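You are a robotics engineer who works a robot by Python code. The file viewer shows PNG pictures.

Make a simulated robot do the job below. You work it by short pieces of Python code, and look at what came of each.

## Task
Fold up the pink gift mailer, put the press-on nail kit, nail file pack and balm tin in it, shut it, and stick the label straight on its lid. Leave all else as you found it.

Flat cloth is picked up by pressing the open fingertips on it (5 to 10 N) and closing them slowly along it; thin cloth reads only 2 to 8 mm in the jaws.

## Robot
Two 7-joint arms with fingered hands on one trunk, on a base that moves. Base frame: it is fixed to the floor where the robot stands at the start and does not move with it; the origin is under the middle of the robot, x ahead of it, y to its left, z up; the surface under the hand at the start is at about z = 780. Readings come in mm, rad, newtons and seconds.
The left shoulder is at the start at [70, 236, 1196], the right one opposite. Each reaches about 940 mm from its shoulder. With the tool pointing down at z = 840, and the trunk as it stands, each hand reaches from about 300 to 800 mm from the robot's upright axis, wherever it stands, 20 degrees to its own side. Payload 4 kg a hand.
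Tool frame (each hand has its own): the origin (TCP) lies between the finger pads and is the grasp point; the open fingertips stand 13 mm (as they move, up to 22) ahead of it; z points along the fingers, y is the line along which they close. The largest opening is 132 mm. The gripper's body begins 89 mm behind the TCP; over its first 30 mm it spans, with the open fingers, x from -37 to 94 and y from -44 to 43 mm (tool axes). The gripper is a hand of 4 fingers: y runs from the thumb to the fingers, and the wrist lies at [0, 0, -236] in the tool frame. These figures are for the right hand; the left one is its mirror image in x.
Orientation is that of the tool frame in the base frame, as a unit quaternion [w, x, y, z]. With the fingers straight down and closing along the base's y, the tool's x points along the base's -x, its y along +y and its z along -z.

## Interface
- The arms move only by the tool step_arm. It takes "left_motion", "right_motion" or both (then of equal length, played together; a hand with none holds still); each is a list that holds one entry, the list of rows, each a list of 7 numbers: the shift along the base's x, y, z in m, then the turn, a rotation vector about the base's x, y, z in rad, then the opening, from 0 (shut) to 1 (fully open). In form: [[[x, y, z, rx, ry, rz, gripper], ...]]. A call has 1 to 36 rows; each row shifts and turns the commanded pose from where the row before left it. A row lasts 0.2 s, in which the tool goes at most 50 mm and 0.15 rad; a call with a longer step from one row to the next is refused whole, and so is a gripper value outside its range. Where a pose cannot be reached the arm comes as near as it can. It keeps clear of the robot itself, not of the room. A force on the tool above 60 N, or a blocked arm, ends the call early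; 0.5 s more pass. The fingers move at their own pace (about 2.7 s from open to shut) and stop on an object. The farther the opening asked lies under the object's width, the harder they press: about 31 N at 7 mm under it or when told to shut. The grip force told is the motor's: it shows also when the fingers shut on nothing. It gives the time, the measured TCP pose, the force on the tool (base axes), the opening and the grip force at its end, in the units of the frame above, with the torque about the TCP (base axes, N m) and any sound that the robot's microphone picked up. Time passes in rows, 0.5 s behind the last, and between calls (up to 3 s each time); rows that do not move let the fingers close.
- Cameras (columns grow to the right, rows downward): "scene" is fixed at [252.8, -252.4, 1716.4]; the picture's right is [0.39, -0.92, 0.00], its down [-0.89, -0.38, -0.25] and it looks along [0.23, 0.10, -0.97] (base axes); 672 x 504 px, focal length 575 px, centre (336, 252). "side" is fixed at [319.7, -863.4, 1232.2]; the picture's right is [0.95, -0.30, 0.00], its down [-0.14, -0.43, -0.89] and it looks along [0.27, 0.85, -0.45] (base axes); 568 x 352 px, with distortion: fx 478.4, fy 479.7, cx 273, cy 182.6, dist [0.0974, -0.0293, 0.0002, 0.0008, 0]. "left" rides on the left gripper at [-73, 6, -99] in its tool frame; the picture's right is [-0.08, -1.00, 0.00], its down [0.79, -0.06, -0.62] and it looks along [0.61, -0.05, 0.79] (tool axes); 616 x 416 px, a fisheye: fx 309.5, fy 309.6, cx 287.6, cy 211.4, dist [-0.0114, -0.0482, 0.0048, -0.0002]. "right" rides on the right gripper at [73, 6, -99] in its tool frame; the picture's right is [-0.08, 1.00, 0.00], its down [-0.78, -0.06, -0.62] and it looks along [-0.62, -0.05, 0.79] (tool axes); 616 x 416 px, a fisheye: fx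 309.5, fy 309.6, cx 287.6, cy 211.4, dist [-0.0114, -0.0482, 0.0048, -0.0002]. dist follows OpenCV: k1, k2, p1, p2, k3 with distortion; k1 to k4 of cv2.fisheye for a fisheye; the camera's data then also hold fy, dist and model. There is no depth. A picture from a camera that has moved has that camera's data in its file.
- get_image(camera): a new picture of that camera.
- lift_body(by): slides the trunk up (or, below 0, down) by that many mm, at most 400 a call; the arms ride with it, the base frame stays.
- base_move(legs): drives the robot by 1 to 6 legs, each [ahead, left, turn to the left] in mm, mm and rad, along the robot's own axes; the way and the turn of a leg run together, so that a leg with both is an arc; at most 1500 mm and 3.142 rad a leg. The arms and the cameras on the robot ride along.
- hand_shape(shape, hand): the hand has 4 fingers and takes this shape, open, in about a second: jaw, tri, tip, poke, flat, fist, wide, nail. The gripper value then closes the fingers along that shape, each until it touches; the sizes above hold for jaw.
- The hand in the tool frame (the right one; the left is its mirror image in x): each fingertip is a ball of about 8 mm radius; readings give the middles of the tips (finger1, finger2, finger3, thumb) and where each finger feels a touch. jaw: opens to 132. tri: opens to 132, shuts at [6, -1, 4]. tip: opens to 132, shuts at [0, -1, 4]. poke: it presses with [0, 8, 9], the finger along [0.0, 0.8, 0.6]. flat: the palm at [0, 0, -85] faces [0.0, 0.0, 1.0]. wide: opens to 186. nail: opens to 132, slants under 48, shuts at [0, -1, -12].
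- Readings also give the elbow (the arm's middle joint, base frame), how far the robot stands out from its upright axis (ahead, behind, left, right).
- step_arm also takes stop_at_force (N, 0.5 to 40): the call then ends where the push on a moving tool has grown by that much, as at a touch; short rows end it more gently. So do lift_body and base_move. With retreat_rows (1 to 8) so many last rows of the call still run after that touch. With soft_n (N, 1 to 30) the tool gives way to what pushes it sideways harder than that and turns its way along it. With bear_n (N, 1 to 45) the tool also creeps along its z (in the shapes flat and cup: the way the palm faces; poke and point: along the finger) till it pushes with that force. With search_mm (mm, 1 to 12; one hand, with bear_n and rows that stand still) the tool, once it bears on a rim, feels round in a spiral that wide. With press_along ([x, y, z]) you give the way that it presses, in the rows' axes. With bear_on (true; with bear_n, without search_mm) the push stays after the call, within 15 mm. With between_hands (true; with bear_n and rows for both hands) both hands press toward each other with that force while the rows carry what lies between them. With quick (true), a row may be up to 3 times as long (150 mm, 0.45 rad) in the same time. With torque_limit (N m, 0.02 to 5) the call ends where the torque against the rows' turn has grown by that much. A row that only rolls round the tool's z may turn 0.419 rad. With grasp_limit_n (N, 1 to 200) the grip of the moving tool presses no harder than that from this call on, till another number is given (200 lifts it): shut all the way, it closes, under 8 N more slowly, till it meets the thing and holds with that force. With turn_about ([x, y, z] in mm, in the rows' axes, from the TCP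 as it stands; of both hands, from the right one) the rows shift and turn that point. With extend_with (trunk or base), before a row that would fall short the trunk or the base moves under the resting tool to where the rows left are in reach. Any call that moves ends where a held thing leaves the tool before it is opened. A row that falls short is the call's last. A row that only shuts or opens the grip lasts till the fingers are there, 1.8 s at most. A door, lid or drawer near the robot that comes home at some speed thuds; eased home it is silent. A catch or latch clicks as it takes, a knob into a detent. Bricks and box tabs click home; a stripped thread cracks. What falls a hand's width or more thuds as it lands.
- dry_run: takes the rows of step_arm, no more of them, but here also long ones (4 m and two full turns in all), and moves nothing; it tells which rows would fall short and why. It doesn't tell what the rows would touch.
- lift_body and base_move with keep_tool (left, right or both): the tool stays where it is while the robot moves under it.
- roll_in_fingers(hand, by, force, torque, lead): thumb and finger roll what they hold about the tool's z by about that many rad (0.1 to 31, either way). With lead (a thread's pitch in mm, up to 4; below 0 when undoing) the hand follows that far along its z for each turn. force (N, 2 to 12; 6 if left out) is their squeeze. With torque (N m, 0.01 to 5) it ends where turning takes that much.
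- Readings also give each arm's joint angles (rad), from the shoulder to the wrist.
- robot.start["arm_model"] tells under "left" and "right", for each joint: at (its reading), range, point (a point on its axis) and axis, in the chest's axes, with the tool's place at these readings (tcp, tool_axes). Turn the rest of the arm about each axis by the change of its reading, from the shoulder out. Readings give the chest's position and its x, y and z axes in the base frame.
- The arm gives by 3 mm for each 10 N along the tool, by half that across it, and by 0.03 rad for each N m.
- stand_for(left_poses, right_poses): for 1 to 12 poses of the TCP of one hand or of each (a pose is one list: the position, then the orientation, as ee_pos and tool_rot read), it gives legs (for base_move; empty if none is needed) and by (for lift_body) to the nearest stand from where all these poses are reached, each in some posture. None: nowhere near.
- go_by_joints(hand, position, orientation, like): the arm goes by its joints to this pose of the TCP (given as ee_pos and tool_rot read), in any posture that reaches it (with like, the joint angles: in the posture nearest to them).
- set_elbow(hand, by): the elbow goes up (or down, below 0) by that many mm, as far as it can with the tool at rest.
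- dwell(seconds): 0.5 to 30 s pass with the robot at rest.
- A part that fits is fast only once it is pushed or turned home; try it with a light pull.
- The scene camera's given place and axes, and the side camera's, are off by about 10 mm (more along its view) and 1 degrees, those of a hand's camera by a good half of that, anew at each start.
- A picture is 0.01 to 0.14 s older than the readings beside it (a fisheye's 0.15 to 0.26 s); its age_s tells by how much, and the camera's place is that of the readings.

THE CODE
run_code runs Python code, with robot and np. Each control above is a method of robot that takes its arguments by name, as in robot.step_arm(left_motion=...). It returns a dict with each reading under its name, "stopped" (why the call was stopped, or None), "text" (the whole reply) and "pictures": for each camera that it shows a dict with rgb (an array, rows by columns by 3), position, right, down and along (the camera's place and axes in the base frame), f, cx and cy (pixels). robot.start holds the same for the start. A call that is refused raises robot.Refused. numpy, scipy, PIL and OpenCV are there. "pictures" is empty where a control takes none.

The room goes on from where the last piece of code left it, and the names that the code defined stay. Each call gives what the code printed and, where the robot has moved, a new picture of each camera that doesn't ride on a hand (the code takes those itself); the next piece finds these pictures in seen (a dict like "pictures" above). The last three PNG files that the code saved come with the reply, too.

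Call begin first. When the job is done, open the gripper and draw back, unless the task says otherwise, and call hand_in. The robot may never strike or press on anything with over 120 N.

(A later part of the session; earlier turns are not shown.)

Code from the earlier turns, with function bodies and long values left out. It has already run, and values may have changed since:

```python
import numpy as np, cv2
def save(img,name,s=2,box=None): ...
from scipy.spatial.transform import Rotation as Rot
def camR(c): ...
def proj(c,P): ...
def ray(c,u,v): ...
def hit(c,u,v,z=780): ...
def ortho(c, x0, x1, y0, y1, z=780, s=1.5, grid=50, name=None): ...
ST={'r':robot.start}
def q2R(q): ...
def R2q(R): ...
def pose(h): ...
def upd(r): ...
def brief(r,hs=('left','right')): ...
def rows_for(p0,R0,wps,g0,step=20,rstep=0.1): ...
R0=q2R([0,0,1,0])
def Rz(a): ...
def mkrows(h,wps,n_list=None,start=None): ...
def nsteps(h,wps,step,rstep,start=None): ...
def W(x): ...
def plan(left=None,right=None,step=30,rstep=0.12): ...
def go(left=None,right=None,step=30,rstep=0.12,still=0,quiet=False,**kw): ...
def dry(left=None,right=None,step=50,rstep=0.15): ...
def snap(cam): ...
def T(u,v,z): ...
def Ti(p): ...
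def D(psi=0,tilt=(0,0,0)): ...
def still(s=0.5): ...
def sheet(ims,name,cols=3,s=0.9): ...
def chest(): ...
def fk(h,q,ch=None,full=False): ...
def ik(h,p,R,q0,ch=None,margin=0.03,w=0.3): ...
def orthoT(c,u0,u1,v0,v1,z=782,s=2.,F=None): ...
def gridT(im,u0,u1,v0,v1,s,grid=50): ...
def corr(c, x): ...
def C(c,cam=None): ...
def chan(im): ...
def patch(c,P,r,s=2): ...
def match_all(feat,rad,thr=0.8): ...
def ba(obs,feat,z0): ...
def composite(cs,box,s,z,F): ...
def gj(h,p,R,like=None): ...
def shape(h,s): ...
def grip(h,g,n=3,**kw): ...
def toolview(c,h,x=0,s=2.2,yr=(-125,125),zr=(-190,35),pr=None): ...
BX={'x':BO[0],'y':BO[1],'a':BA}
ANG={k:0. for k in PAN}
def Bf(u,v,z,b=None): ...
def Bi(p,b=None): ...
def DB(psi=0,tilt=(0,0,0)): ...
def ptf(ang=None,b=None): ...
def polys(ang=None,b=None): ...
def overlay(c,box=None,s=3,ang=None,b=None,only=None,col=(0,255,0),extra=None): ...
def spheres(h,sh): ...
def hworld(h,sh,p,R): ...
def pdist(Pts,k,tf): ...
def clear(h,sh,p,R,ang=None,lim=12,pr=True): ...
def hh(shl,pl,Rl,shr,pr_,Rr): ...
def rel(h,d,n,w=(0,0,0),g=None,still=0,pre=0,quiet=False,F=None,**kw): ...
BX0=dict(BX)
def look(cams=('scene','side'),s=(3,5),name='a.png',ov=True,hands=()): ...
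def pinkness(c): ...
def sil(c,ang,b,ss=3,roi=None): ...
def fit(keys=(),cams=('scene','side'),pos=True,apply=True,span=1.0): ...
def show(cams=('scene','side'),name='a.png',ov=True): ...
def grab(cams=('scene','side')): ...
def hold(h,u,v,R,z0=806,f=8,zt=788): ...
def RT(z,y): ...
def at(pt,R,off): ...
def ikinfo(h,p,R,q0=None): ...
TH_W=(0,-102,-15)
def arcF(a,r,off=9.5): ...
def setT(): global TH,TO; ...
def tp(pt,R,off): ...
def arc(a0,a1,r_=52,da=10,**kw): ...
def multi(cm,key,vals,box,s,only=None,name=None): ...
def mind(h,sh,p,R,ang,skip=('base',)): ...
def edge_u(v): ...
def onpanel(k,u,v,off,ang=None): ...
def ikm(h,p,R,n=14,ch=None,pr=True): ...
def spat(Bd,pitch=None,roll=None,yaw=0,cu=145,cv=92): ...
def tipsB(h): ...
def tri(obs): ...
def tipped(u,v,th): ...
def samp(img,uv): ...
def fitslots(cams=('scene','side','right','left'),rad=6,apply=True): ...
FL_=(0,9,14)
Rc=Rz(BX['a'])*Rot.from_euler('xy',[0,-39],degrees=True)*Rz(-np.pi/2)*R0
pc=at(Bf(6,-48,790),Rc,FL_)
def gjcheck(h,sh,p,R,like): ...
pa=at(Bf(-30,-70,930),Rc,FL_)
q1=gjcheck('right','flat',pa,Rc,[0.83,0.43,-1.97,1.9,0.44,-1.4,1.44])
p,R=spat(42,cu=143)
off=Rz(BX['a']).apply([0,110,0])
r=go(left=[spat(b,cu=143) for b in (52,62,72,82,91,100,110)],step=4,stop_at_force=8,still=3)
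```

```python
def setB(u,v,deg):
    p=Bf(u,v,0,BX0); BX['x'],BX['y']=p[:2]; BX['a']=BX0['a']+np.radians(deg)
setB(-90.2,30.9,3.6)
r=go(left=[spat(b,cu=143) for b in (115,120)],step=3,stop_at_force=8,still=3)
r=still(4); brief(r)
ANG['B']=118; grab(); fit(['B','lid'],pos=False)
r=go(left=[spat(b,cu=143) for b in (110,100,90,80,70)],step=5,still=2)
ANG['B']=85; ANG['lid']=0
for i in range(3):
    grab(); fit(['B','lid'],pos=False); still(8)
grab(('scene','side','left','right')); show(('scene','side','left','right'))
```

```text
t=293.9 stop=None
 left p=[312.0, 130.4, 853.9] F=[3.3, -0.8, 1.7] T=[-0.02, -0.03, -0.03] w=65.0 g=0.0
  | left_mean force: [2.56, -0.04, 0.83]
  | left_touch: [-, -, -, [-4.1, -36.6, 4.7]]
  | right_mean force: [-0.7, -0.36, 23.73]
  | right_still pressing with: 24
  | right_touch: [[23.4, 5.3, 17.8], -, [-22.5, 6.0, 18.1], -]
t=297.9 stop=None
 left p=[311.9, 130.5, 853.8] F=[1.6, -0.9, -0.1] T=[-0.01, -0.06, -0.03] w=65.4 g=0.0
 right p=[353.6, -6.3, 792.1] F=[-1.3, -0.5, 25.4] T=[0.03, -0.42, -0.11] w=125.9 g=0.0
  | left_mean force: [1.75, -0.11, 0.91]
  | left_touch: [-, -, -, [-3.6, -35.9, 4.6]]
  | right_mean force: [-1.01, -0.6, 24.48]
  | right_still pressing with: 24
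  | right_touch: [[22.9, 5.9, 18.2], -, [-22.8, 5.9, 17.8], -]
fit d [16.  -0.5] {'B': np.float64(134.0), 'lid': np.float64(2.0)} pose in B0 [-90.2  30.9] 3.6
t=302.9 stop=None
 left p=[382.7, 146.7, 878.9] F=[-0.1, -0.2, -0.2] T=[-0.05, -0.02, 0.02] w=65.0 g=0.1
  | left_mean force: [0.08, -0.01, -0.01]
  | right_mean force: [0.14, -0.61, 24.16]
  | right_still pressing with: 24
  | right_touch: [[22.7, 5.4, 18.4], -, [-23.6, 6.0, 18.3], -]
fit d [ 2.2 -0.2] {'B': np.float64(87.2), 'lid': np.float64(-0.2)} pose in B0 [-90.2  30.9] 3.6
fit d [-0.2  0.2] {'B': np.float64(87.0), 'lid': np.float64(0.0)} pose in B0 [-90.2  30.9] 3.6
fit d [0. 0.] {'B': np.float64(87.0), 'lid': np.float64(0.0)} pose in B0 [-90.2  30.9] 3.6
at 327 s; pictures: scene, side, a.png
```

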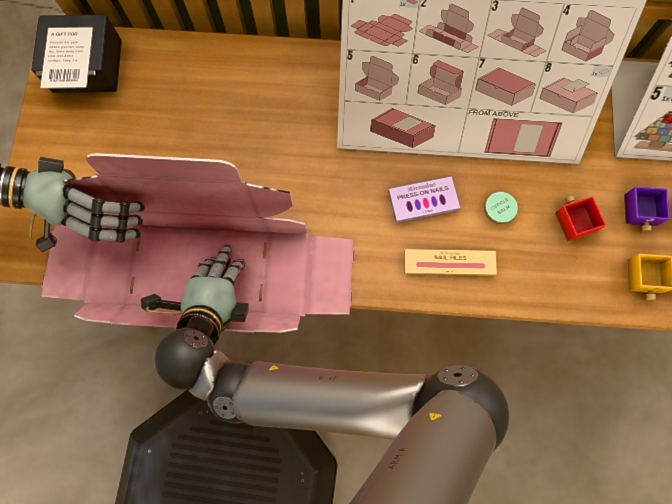

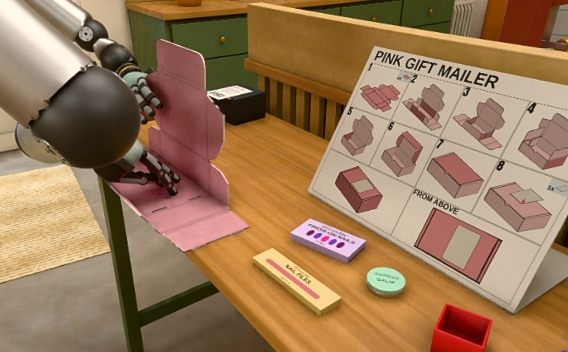

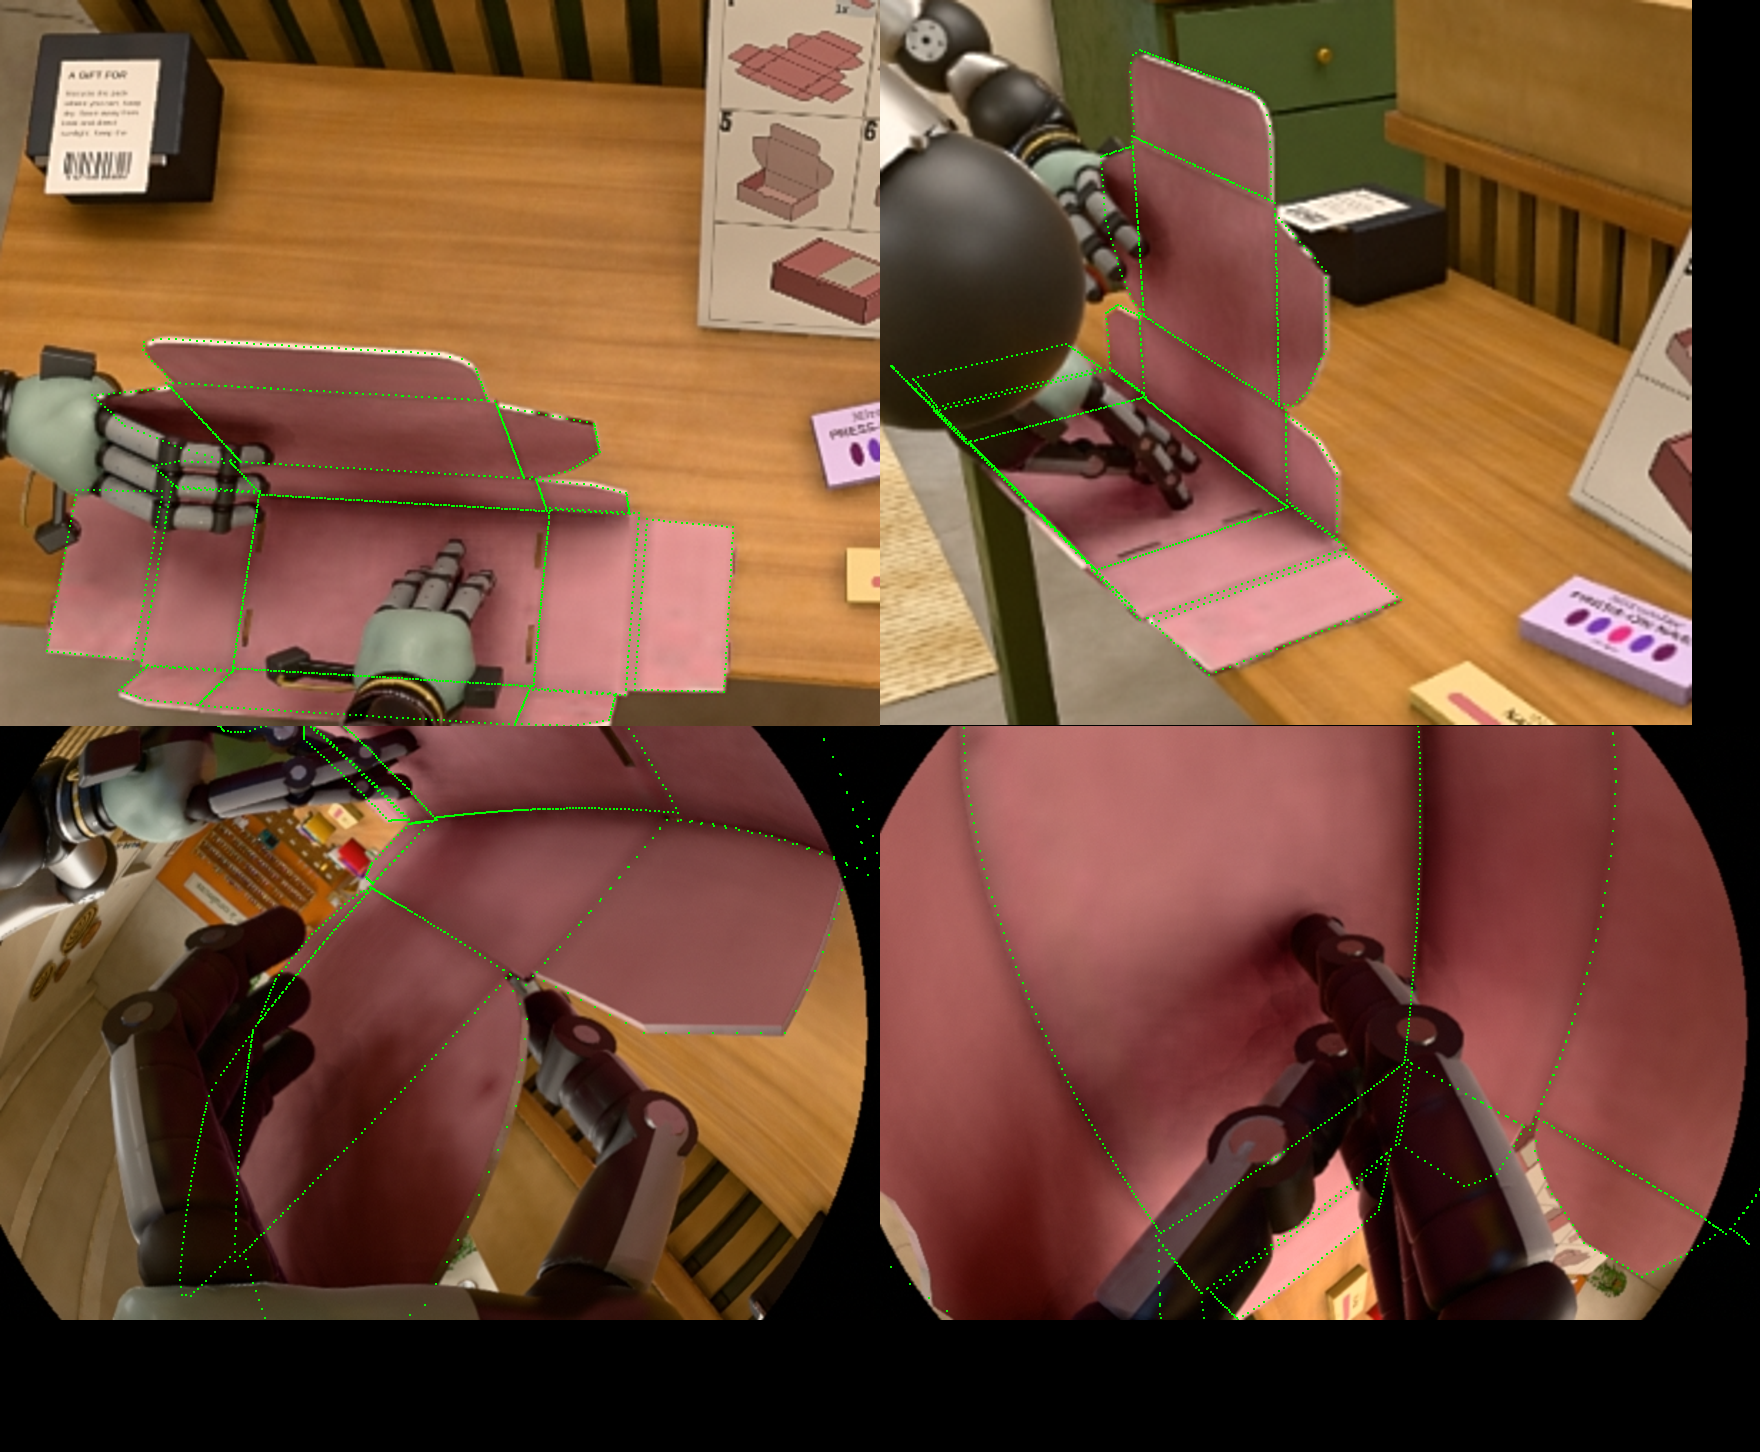

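```python
p,R=pose('left')
go(left=[(p+Rz(BX['a']).apply([5,130,10]),R)],step=12,quiet=True)
rel('right',(-8,0,22),4,quiet=True)
go(right=[(at(Bf(-10,-48,880),Rc,FL_),Rc),(at(Bf(-130,-50,900),Rc,FL_),Rc)],quiet=True)
grab(('scene','side','left','right')); fitslots(); fit(['B','lid','F'],pos=False)
MID=(0,33,16)
def arcF2(a,r=52,v=-50): return at(onpanel('F',-68-r,v,-9.5,dict(ANG,F=a)),Rc,MID)
Rh=DB(np.pi,(0,-np.radians(5),0)); ph=Bf(10,15,797)
for a in (45,60,90,122):
    A=dict(ANG,F=a); print(a,hh('jaw1',ph,Rh,'flat',arcF2(a),Rc),end=' '); clear('right','flat',arcF2(a),Rc,A); clear('left','jaw1',ph,Rh,A)
dry(right=[(arcF2(45)+Rz(BX['a']).apply([-15,0,0]),Rc),(arcF2(90),Rc),(arcF2(122),Rc)])
dry(left=[(Bf(40,240,950),DB(3.1)),(Bf(-5,15,930),Rh),(ph,Rh)])
show(('scene','side','left','right'))
```

```text
slots d [-8.9 -4.  -1.8] score 3.09 pose in B0 [-99.9  29.5] 2.66
fit d [-0.5  0.5 -5.2] {'B': np.float64(86.5), 'lid': np.float64(0.5), 'F': np.float64(53.8)} pose in B0 [-99.9  29.5] 2.66
45 (69.3, 'cam', 'f1.1') {'F': (-1.2, 'f2.2'), 'tbl': (9.4, 'f1.3')}
{'base': (0.2, 'f1.3'), 'lid': (6.4, 'pod'), 'tbl': (2.0, 'f1.3')}
60 (57.0, 'cam', 'f1.1') {'F': (0.6, 'f2.3')}
{'base': (0.2, 'f1.3'), 'lid': (6.4, 'pod'), 'tbl': (2.0, 'f1.3')}
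90 (33.9, 'cam', 'f1.1') {'F': (0.6, 'f2.3')}
{'base': (0.2, 'f1.3'), 'lid': (6.4, 'pod'), 'tbl': (2.0, 'f1.3')}
122 (14.7, 'f1.2', 'f2.3') {'F': (0.6, 'f2.3')}
{'base': (0.2, 'f1.3'), 'F': (3.7, 'f1.1'), 'lid': (6.4, 'pod'), 'tbl': (2.0, 'f1.3')}
every row is in reach
right fingertips at the last pose, as now bent (base frame): [[278.0, -8.0, 816.0], [305.0, -23.0, 828.0], [294.0, -51.0, 816.0], [287.0, -29.0, 833.0]]
every row is in reach
left fingertips at the last pose, as now bent (base frame): [[331.0, 10.0, 790.0], [352.0, 18.0, 791.0], [374.0, 25.0, 793.0], [326.0, 96.0, 794.0]]
at 333 s; pictures: scene, side, a.png
```

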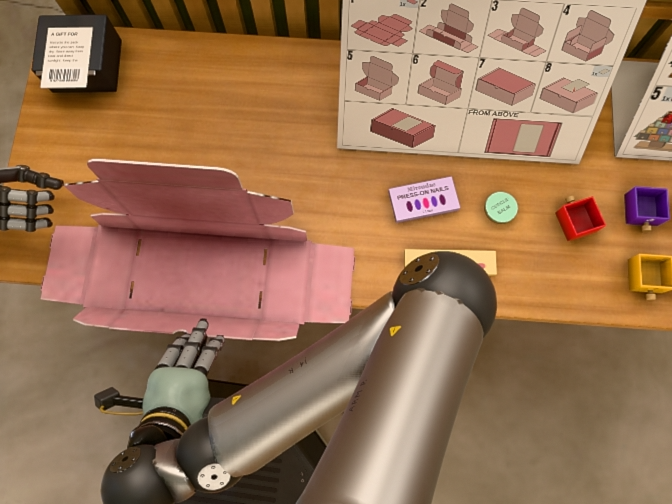

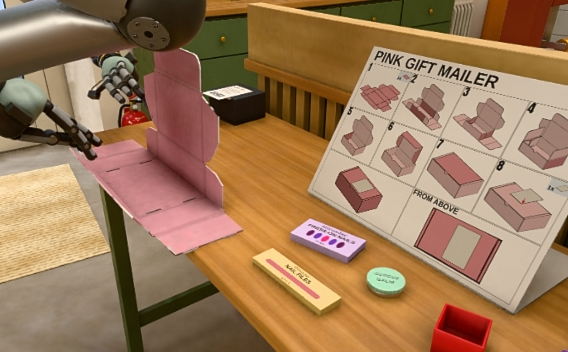

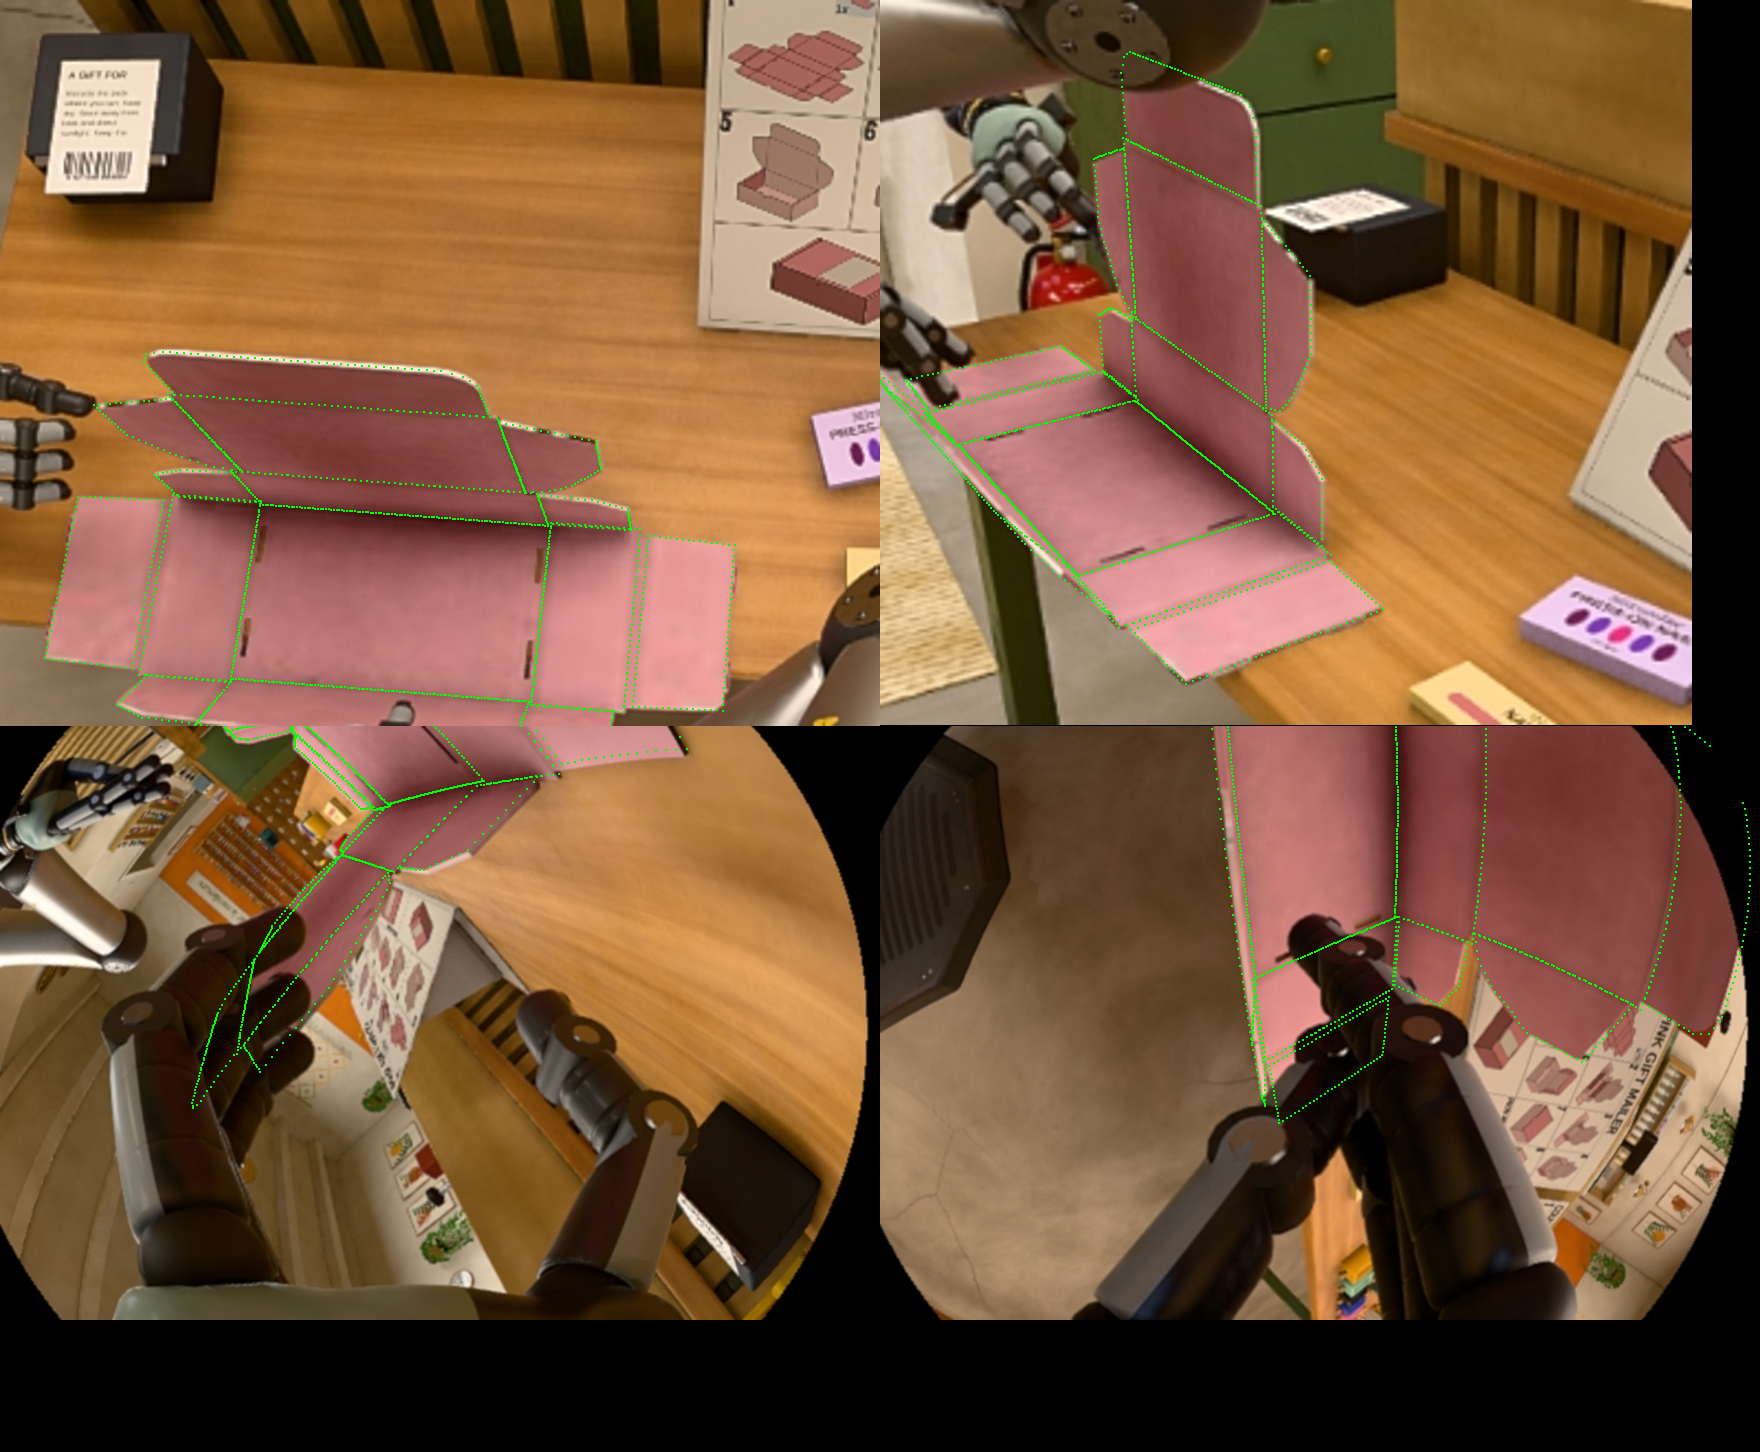

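```python
def pathclear(h,sh,wps,ang=None,other=None,skip=()):
    p,R=pose(h); out=[]
    for w in W(wps):
        p1=p if w[0] is None else w[0]; R1=R if w[1] is None else w[1]; m=(1e9,); mh=1e9
        for t in np.linspace(0,1,9):
            pp=p+(p1-p)*t; RR=Rot.from_rotvec((R1*R.inv()).as_rotvec()*t)*R
            c=clear(h,sh,pp,RR,ang,lim=1e9,pr=False); k=min((k for k in c if k not in skip),key=lambda k:c[k][0]); m=min(m,(c[k][0],k,c[k][1]))
            if other:
                o='left' if h=='right' else 'right'
                mh=min(mh,(hh(sh,pp,RR,other,*pose(o)) if h=='left' else hh(other,*pose(o),sh,pp,RR))[0])
        out.append((m,mh if other else None)); p,R=p1,R1
    print(out)
pathL=[(Bf(40,270,950),DB(3.1),1.0),(Bf(-30,250,950),Rh),(Bf(-15,15,930),Rh),(Bf(8,15,830),Rh),(Bf(10,15,808),Rh)]
pathclear('left','jaw1',pathL,other='flat')
go(left=pathL)
r=rel('left',(0,0,-16),8,stop_at_force=4)
rel('left',(0,0,0),8,bear_n=22,bear_on=True,press_along=[0,0,-1])
grab(('scene','side','left','right')); fitslots()
p45=arcF2(40)+Rz(BX['a']).apply([-25,0,0])
pathR=[(p45+[0,0,70],Rc),(p45,Rc)]
pathclear('right','flat',pathR,other='jaw1',skip=('tbl',))
show(('scene','side','left','right'))
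```

```text
[((18.9, 'WL', 'f3.3'), 241.0), ((28.9, 'WL', 'f3.3'), 184.6), ((38.9, 'tuck', 'pod'), 44.7), ((10.1, 'lid', 'pod'), 33.5), ((6.9, 'lid', 'pod'), 29.7)]
t=339.7 stop=None
 left p=[340.1, 55.5, 807.2] F=[-0.1, 1.0, -0.1] T=[0.02, 0.0, 0.02] w=132.0 g=0.2
t=341.9 stop=stopped in row 8 (left hand): the force on the tool changed by as much as was asked; the commanded pose now lies on the row's line, as far along as the tool got
 left p=[340.0, 55.4, 796.3] F=[0.5, 0.3, 1.1] T=[-0.08, 0.0, -0.02] w=132.0 g=0.0
  | left_touch: [[-24.0, 73.7, 12.0], -, -, -]
  | stopped in row 8 (left hand): the force on the tool changed by as much as was asked; the commanded pose now lies on the row's line, as far along as the tool got
   B: [  8.9  14.1 796.3]
t=343.9 stop=None
 left p=[340.0, 55.8, 793.6] F=[-2.7, 3.2, 20.8] T=[-0.52, 0.18, -0.05] w=132.0 g=0.1
  | left_mean force: [-1.82, 2.64, 18.87]
  | left_still pressing with: 22
  | left_touch: [[-26.3, 78.9, 11.3], [-1.5, 73.6, 12.8], -, [-0.6, -77.4, 11.1]]
  | right_mean force: [-0.07, -0.16, 0.05]
   B: [  9.   14.4 793.6]
slots d [0.9 0.4 0.1] score 3.9 pose in B0 [-98.9  29.7] 2.69
[((41.6, 'F', 'f2.3'), 32.9), ((21.4, 'F', 'f2.3'), 60.9)]
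at 344 s; pictures: scene, side, a.png
```

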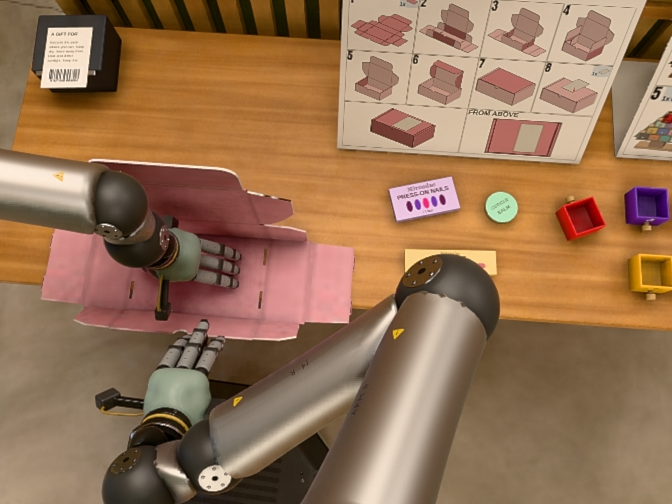

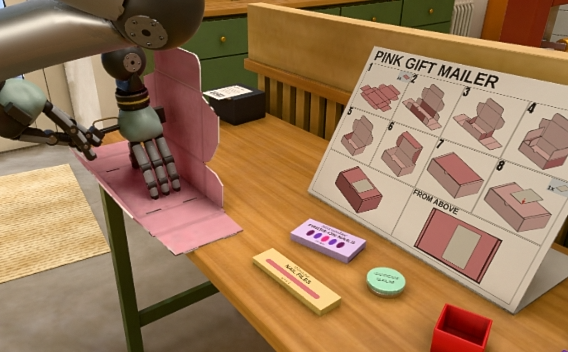

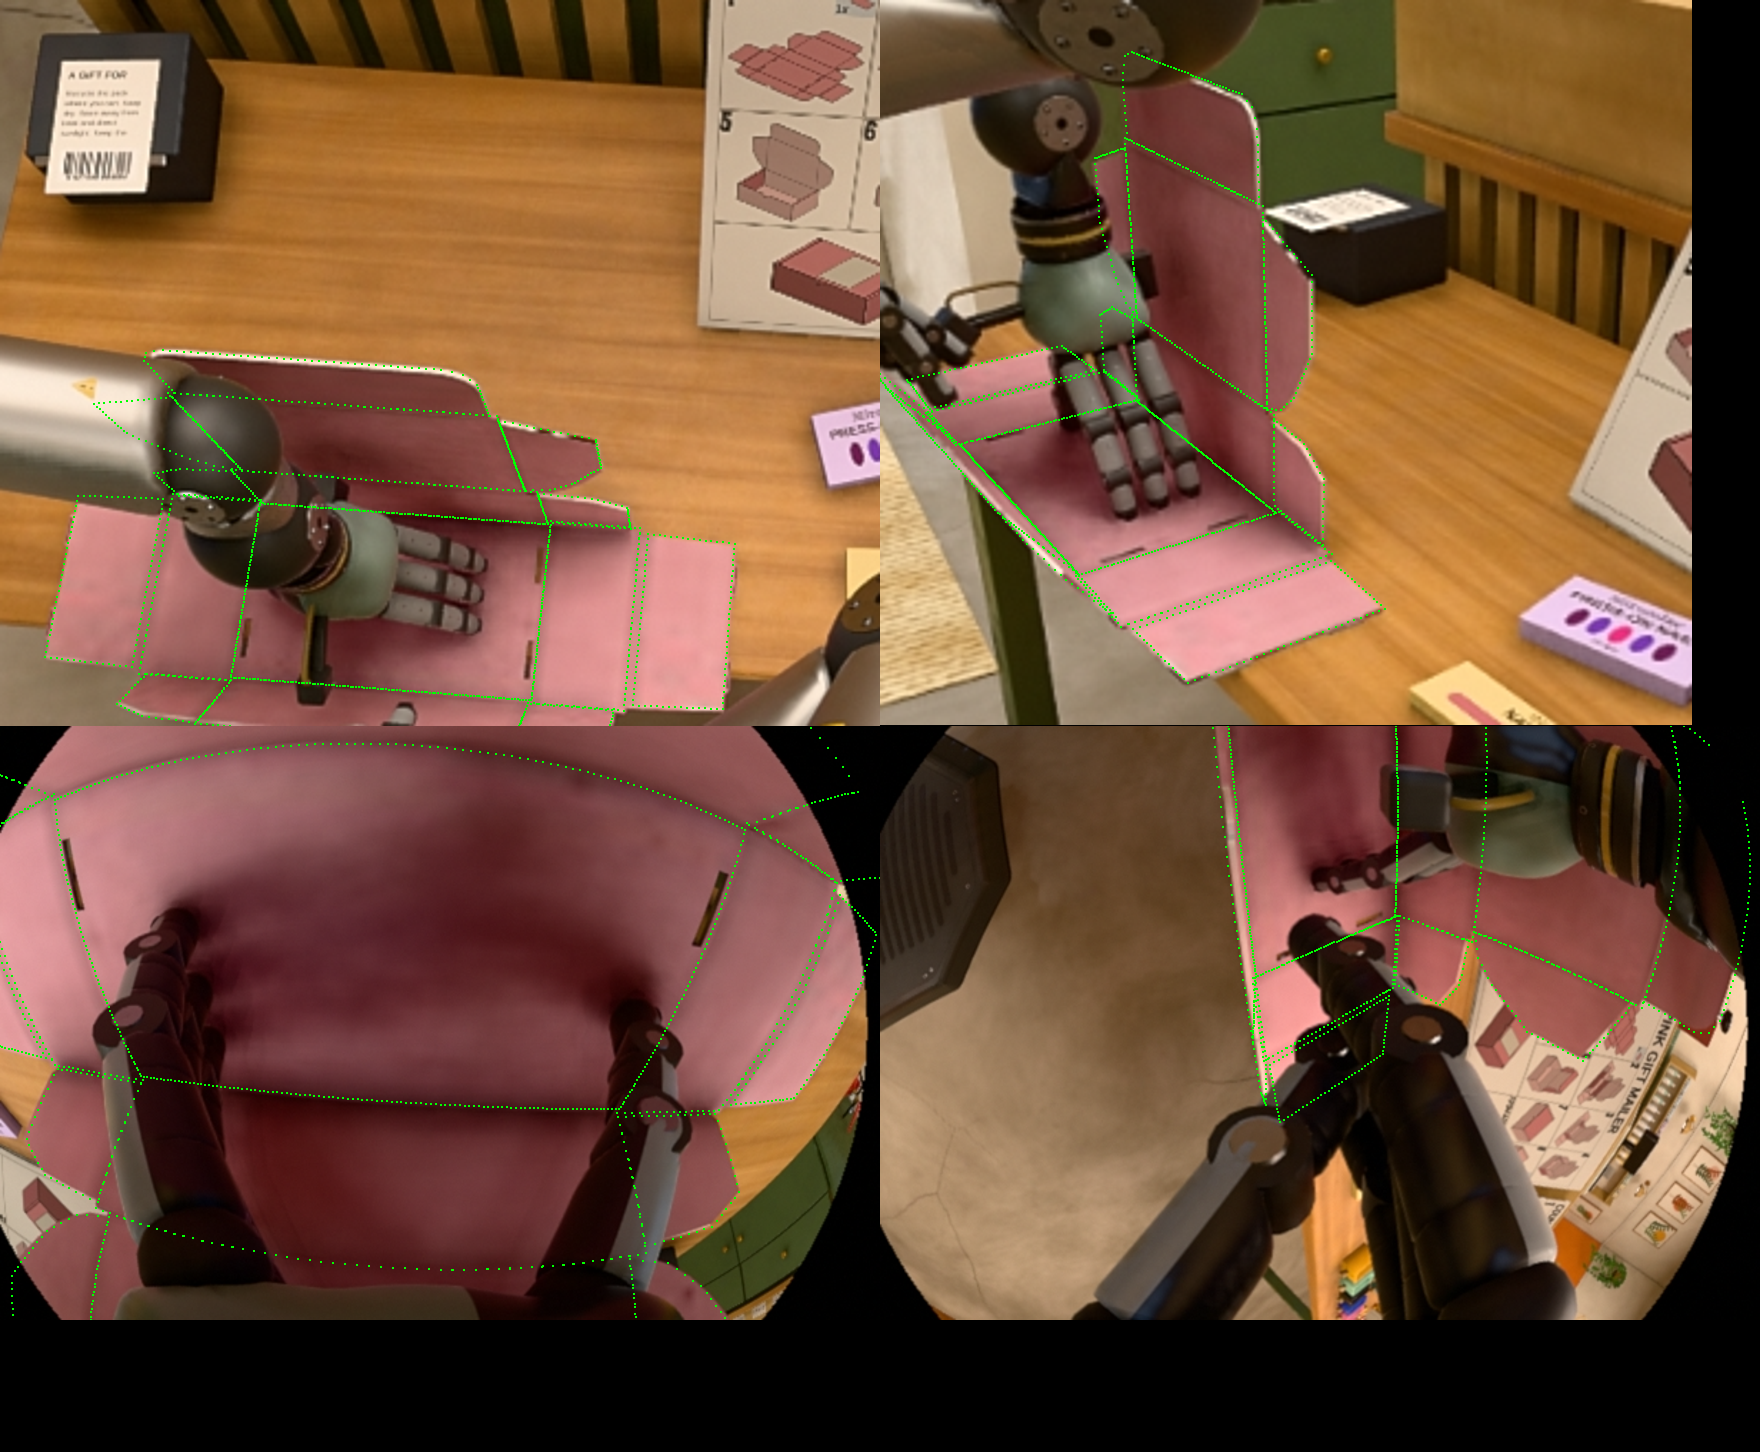

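```python
go(right=pathR,quiet=True)
def arcR(angs,**kw): return go(right=[(arcF2(a,v=-35),Rc) for a in angs],**kw)
r=arcR([45,55,65,75,85,95,105,112,118],step=4,stop_at_force=9,still=3)
still(4); ANG['F']=116; grab(('scene','side','left','right')); fit(['F'],pos=False,cams=('scene','side','right')); show(('scene','side','left','right'),'a.png')
r=arcR([108,98,88,75,62],step=6,still=2)
ANG['F']=86; grab(('scene','side','left','right')); fitslots(); fit(['F'],pos=False,cams=('scene','side','right')); show(('scene','side','left','right'),'b.png')
```

```text
t=352.7 stop=None
 right p=[261.5, -23.3, 823.5] F=[-4.4, -2.3, 1.0] T=[0.0, -0.06, -0.06] w=126.0 g=0.0
  | left_mean force: [-2.0, 1.78, 22.89]
  | left_still pressing with: 22
  | left_touch: [[-26.3, 78.4, 10.6], -, -, [-1.4, -78.3, 10.8]]
  | right_mean force: [-4.08, -2.37, 0.35]
fit d [1.2] {'F': np.float64(117.2)} pose in B0 [-98.9  29.7] 2.69
t=359.7 stop=None
 right p=[222.2, -35.0, 812.0] F=[0.0, -1.5, 0.0] T=[0.04, 0.02, 0.0] w=126.0 g=0.1
  | left_mean force: [-1.7, 0.69, 23.07]
  | left_still pressing with: 22
  | left_touch: [[-27.1, 78.9, 11.2], -, -, [-1.1, -76.9, 10.9]]
  | right_mean force: [0.23, -0.04, 0.14]
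slots d [-0.4 -1.3  0.9] score 2.6 pose in B0 [-99.6  28.5] 3.16
fit d [3.5] {'F': np.float64(89.5)} pose in B0 [-99.6  28.5] 3.16
at 360 s; pictures: scene, side, a.png, b.png
```

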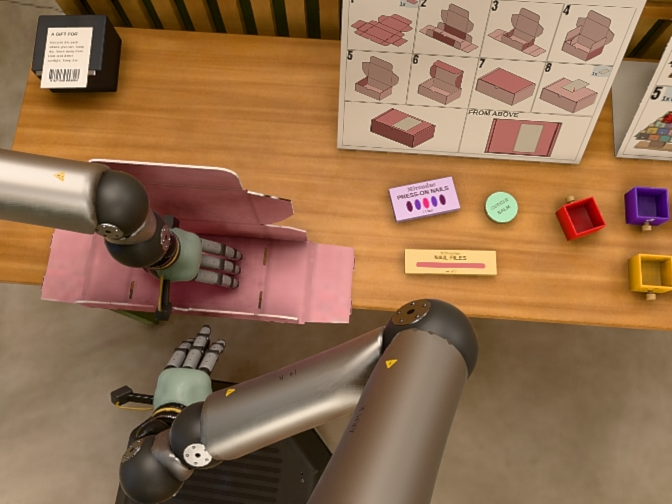

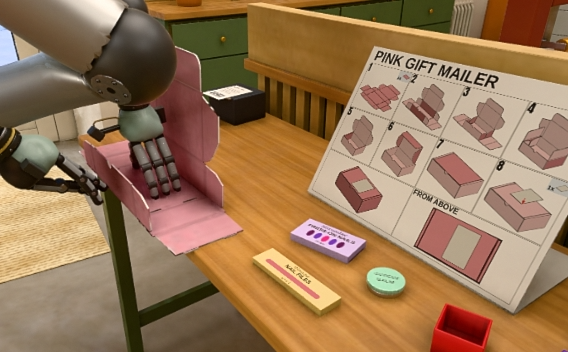

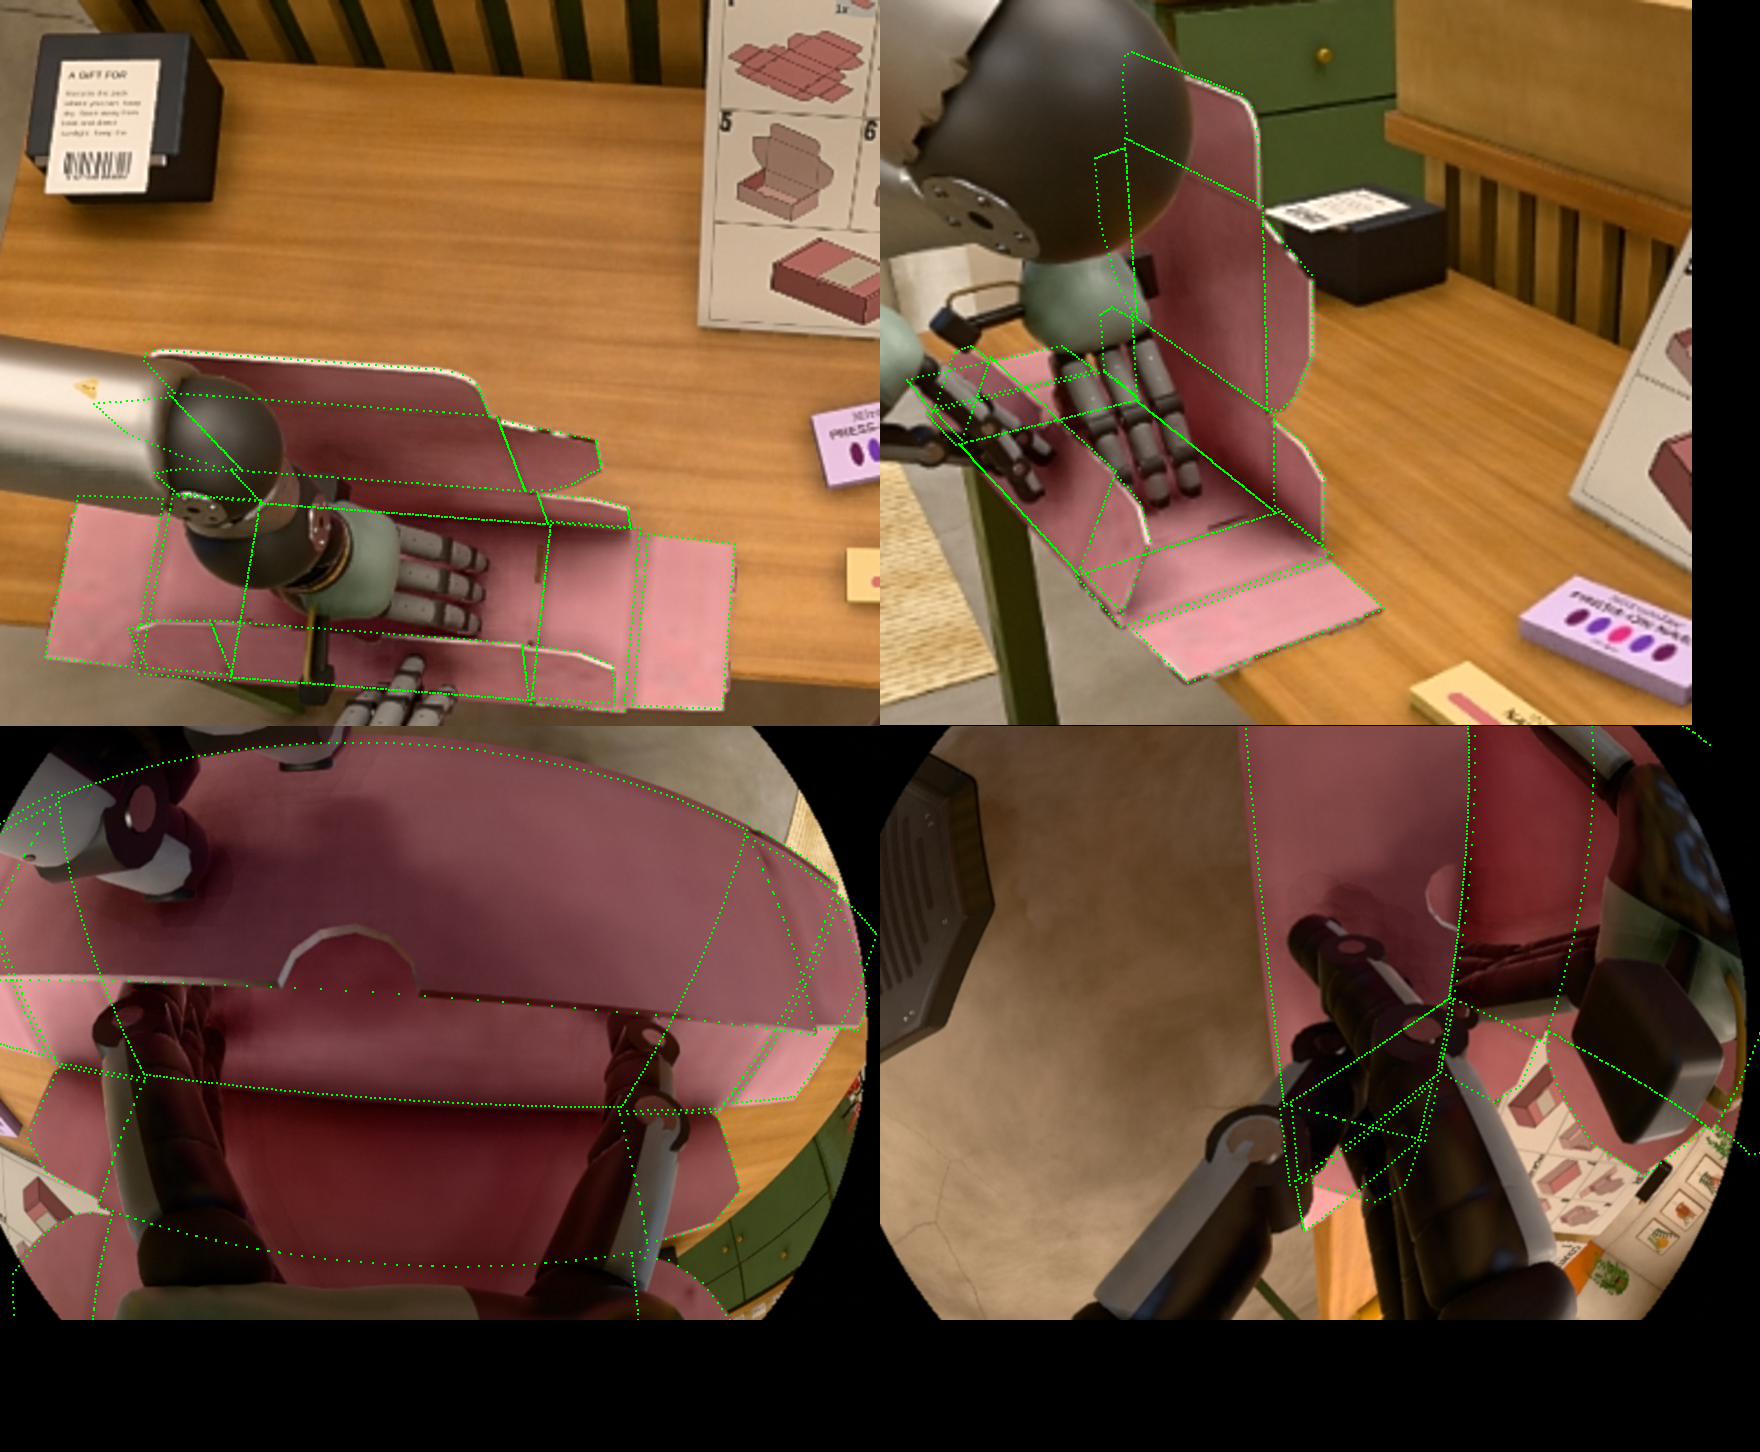

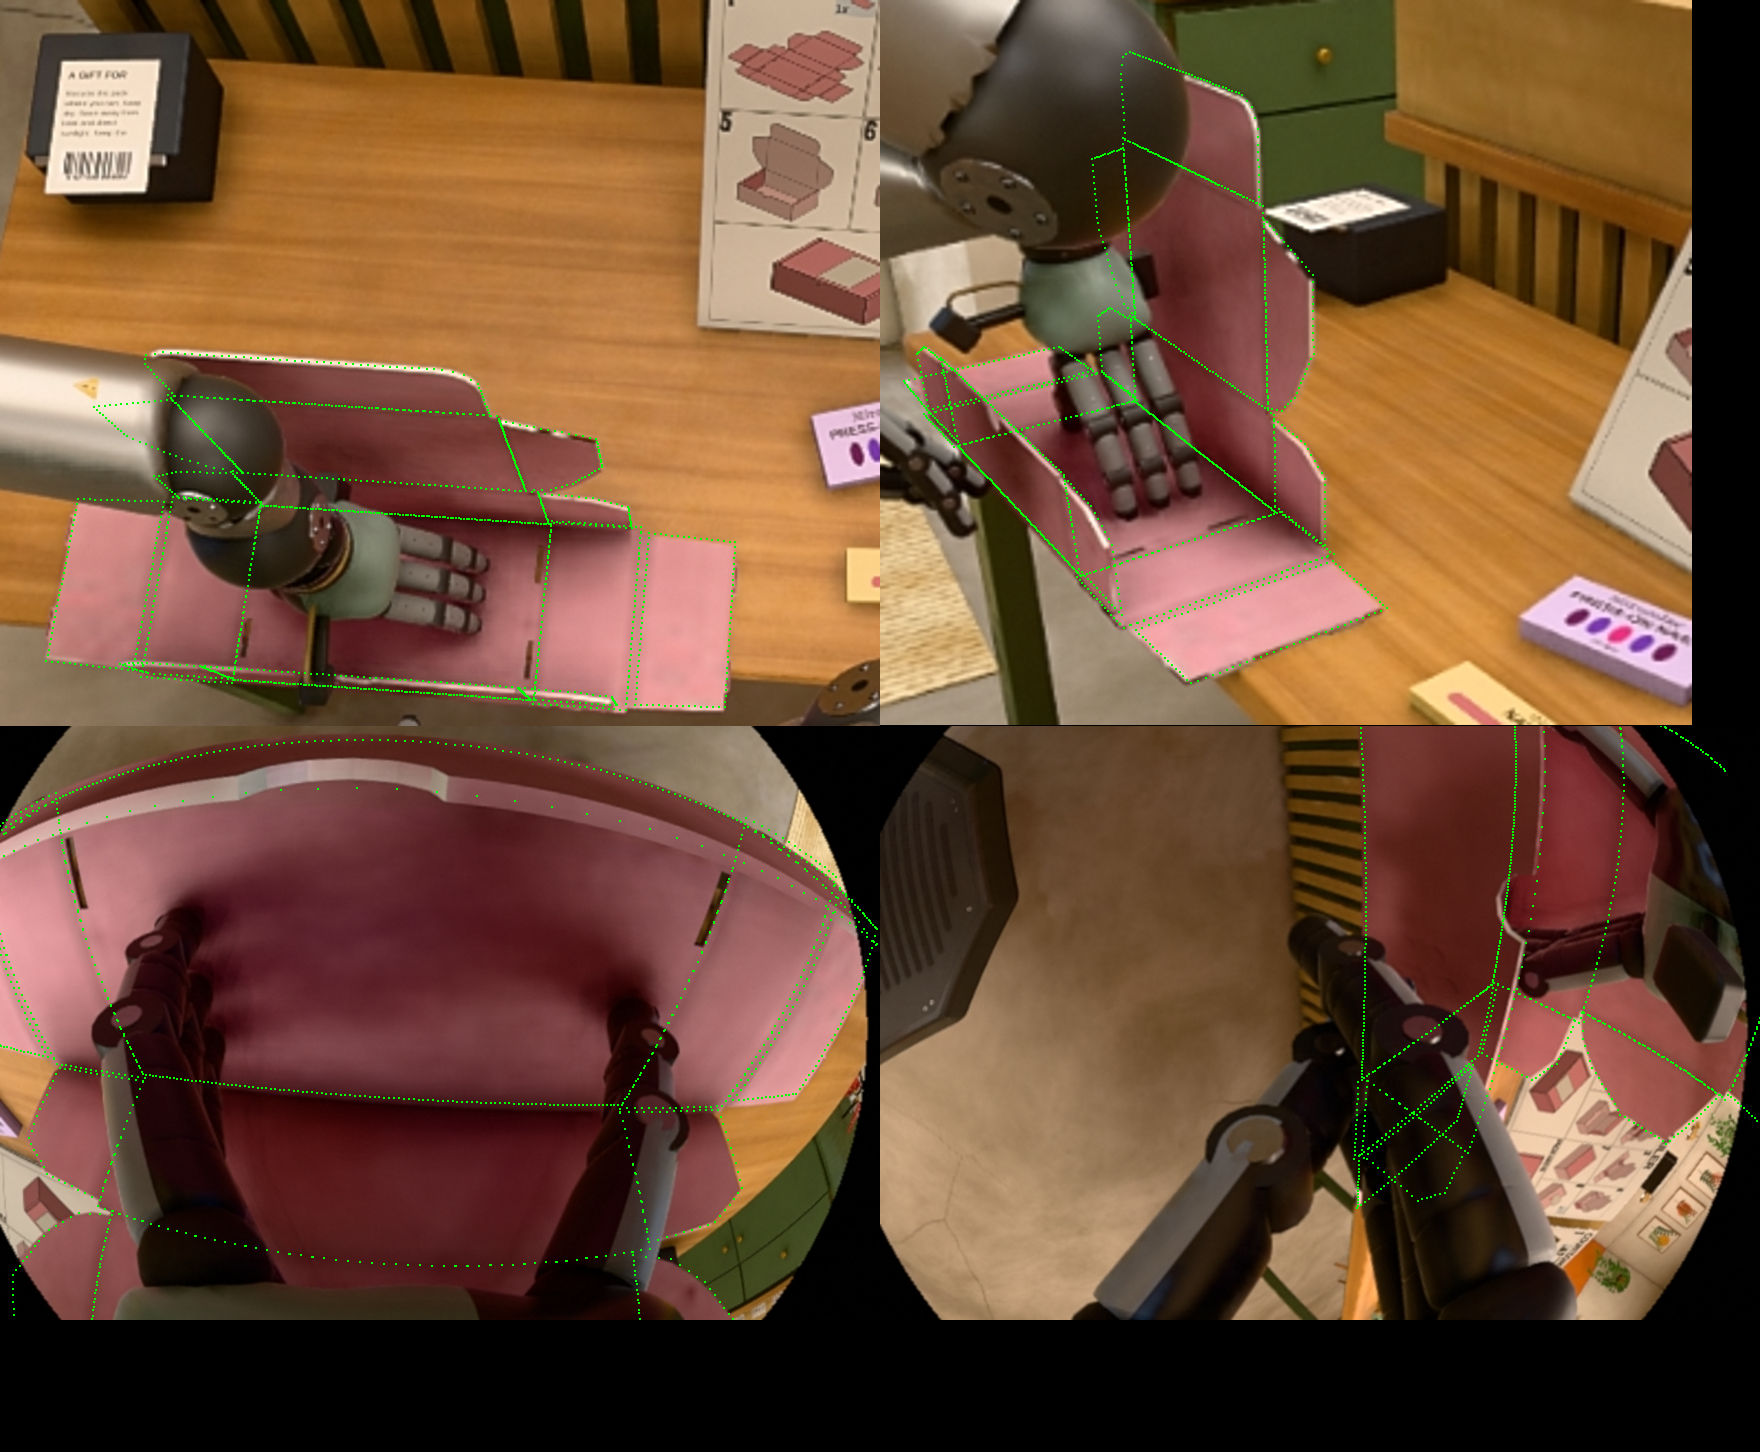

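```python
setB(-99.0,29.6,2.7); ANG.update(F=88,B=86.5,lid=0.5)
def earpt(k,a,r=45,hgt=32,off=10):
    s=1 if k[1]=='L' else -1; u=(-68-hgt) if k[0]=='F' else (68+hgt)
    return onpanel(k,u,s*(111+r),-off,dict(ANG,**{k:a}))
Re=Rz(BX['a'])*Rot.from_euler('x',-5,degrees=True)*Rz(np.pi)*R0
print(Re.apply([0,1,0]),Re.apply([0,0,1]))
for k in ('FR','BR'):
    for a in (0,45,90,120):
        p=at(earpt(k,a),Re,TH_W); print(k,a,Bi(earpt(k,a)).round(),hh('jaw1',*pose('left'),'wide',p,Re),end=' '); clear('right','wide',p,Re,dict(ANG,**{k:a}),lim=15)
print(clear('left','jaw1',*pose('left'),dict(ANG,FR=122,BR=122),lim=15,pr=False))
Rm_=Rz(BX['a'])*Rot.from_euler('xy',[0,-25],degrees=True)*Rz(-0.3)*R0
pathR=[(Bf(-180,-100,880),Rc),(Bf(-120,-280,900),Rm_),(Bf(-100,-300,900),DB(1.3)),(at(Bf(-100,-190,880),Re,TH_W),Re),(at(Bf(-100,-165,815),Re,TH_W),Re)]
dry(right=pathR+[(at(earpt('FR',120),Re,TH_W),Re),(at(earpt('BR',0),Re,TH_W),Re)])
```

```text
[ 0.31387945 -0.94545416  0.08715574] [ 0.02746089 -0.08271652 -0.9961947 ]
FR 0 [ -79. -156.  813.] (98.5, 'f1.2', 'th.3') {'FR': (-1.6, 'th.2')}
FR 45 [ -44. -150.  814.] (78.0, 'f1.2', 'th.3') {'FR': (1.1, 'th.3')}
FR 90 [ -24. -121.  814.] (45.6, 'f1.2', 'th.3') {'FR': (1.1, 'th.3')}
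FR 120 [-25. -97. 814.] (22.6, 'f1.2', 'th.3') {'FR': (1.1, 'th.3')}
BR 0 [  80. -156.  812.] (91.3, 'f3.3', 'th.3') {'BR': (-2.2, 'th.2')}
BR 45 [  45. -150.  814.] (74.6, 'f3.3', 'th.3') {'BR': (1.1, 'th.3')}
BR 90 [  25. -121.  816.] (44.8, 'f3.2', 'th.3') {'BR': (1.1, 'th.3')}
BR 120 [ 26. -97. 816.] (21.2, 'f3.2', 'th.3') {'BR': (1.1, 'th.3'), 'WR': (10.9, 'palm')}
{'base': (-0.5, 'f1.3'), 'lid': (6.4, 'pod'), 'FR': (6.4, 'f1.3'), 'BR': (7.5, 'f2.3'), 'tbl': (1.3, 'f1.3')}
right hand would fall short: row 4, 5, 6, 7, 8, 9, 10, 11, 12, 13, 14, 15, 16, 17, 18, 19, 20, 21, 22, 23, 24, 25 (row 4: joint 4, 5 at its end (1 is at the shoulder); short by 32.0 mm and 0.209 rad; another posture of the arm reaches the last pose; with extend_with the robot looks for a place from which the rows are in reach)
right fingertips at the last pose, as now bent (base frame): [[519.0, -183.0, 793.0], [504.0, -212.0, 792.0], [476.0, -198.0, 793.0], [501.0, -200.0, 806.0]]
at 360 s; pictures: scene, side
```

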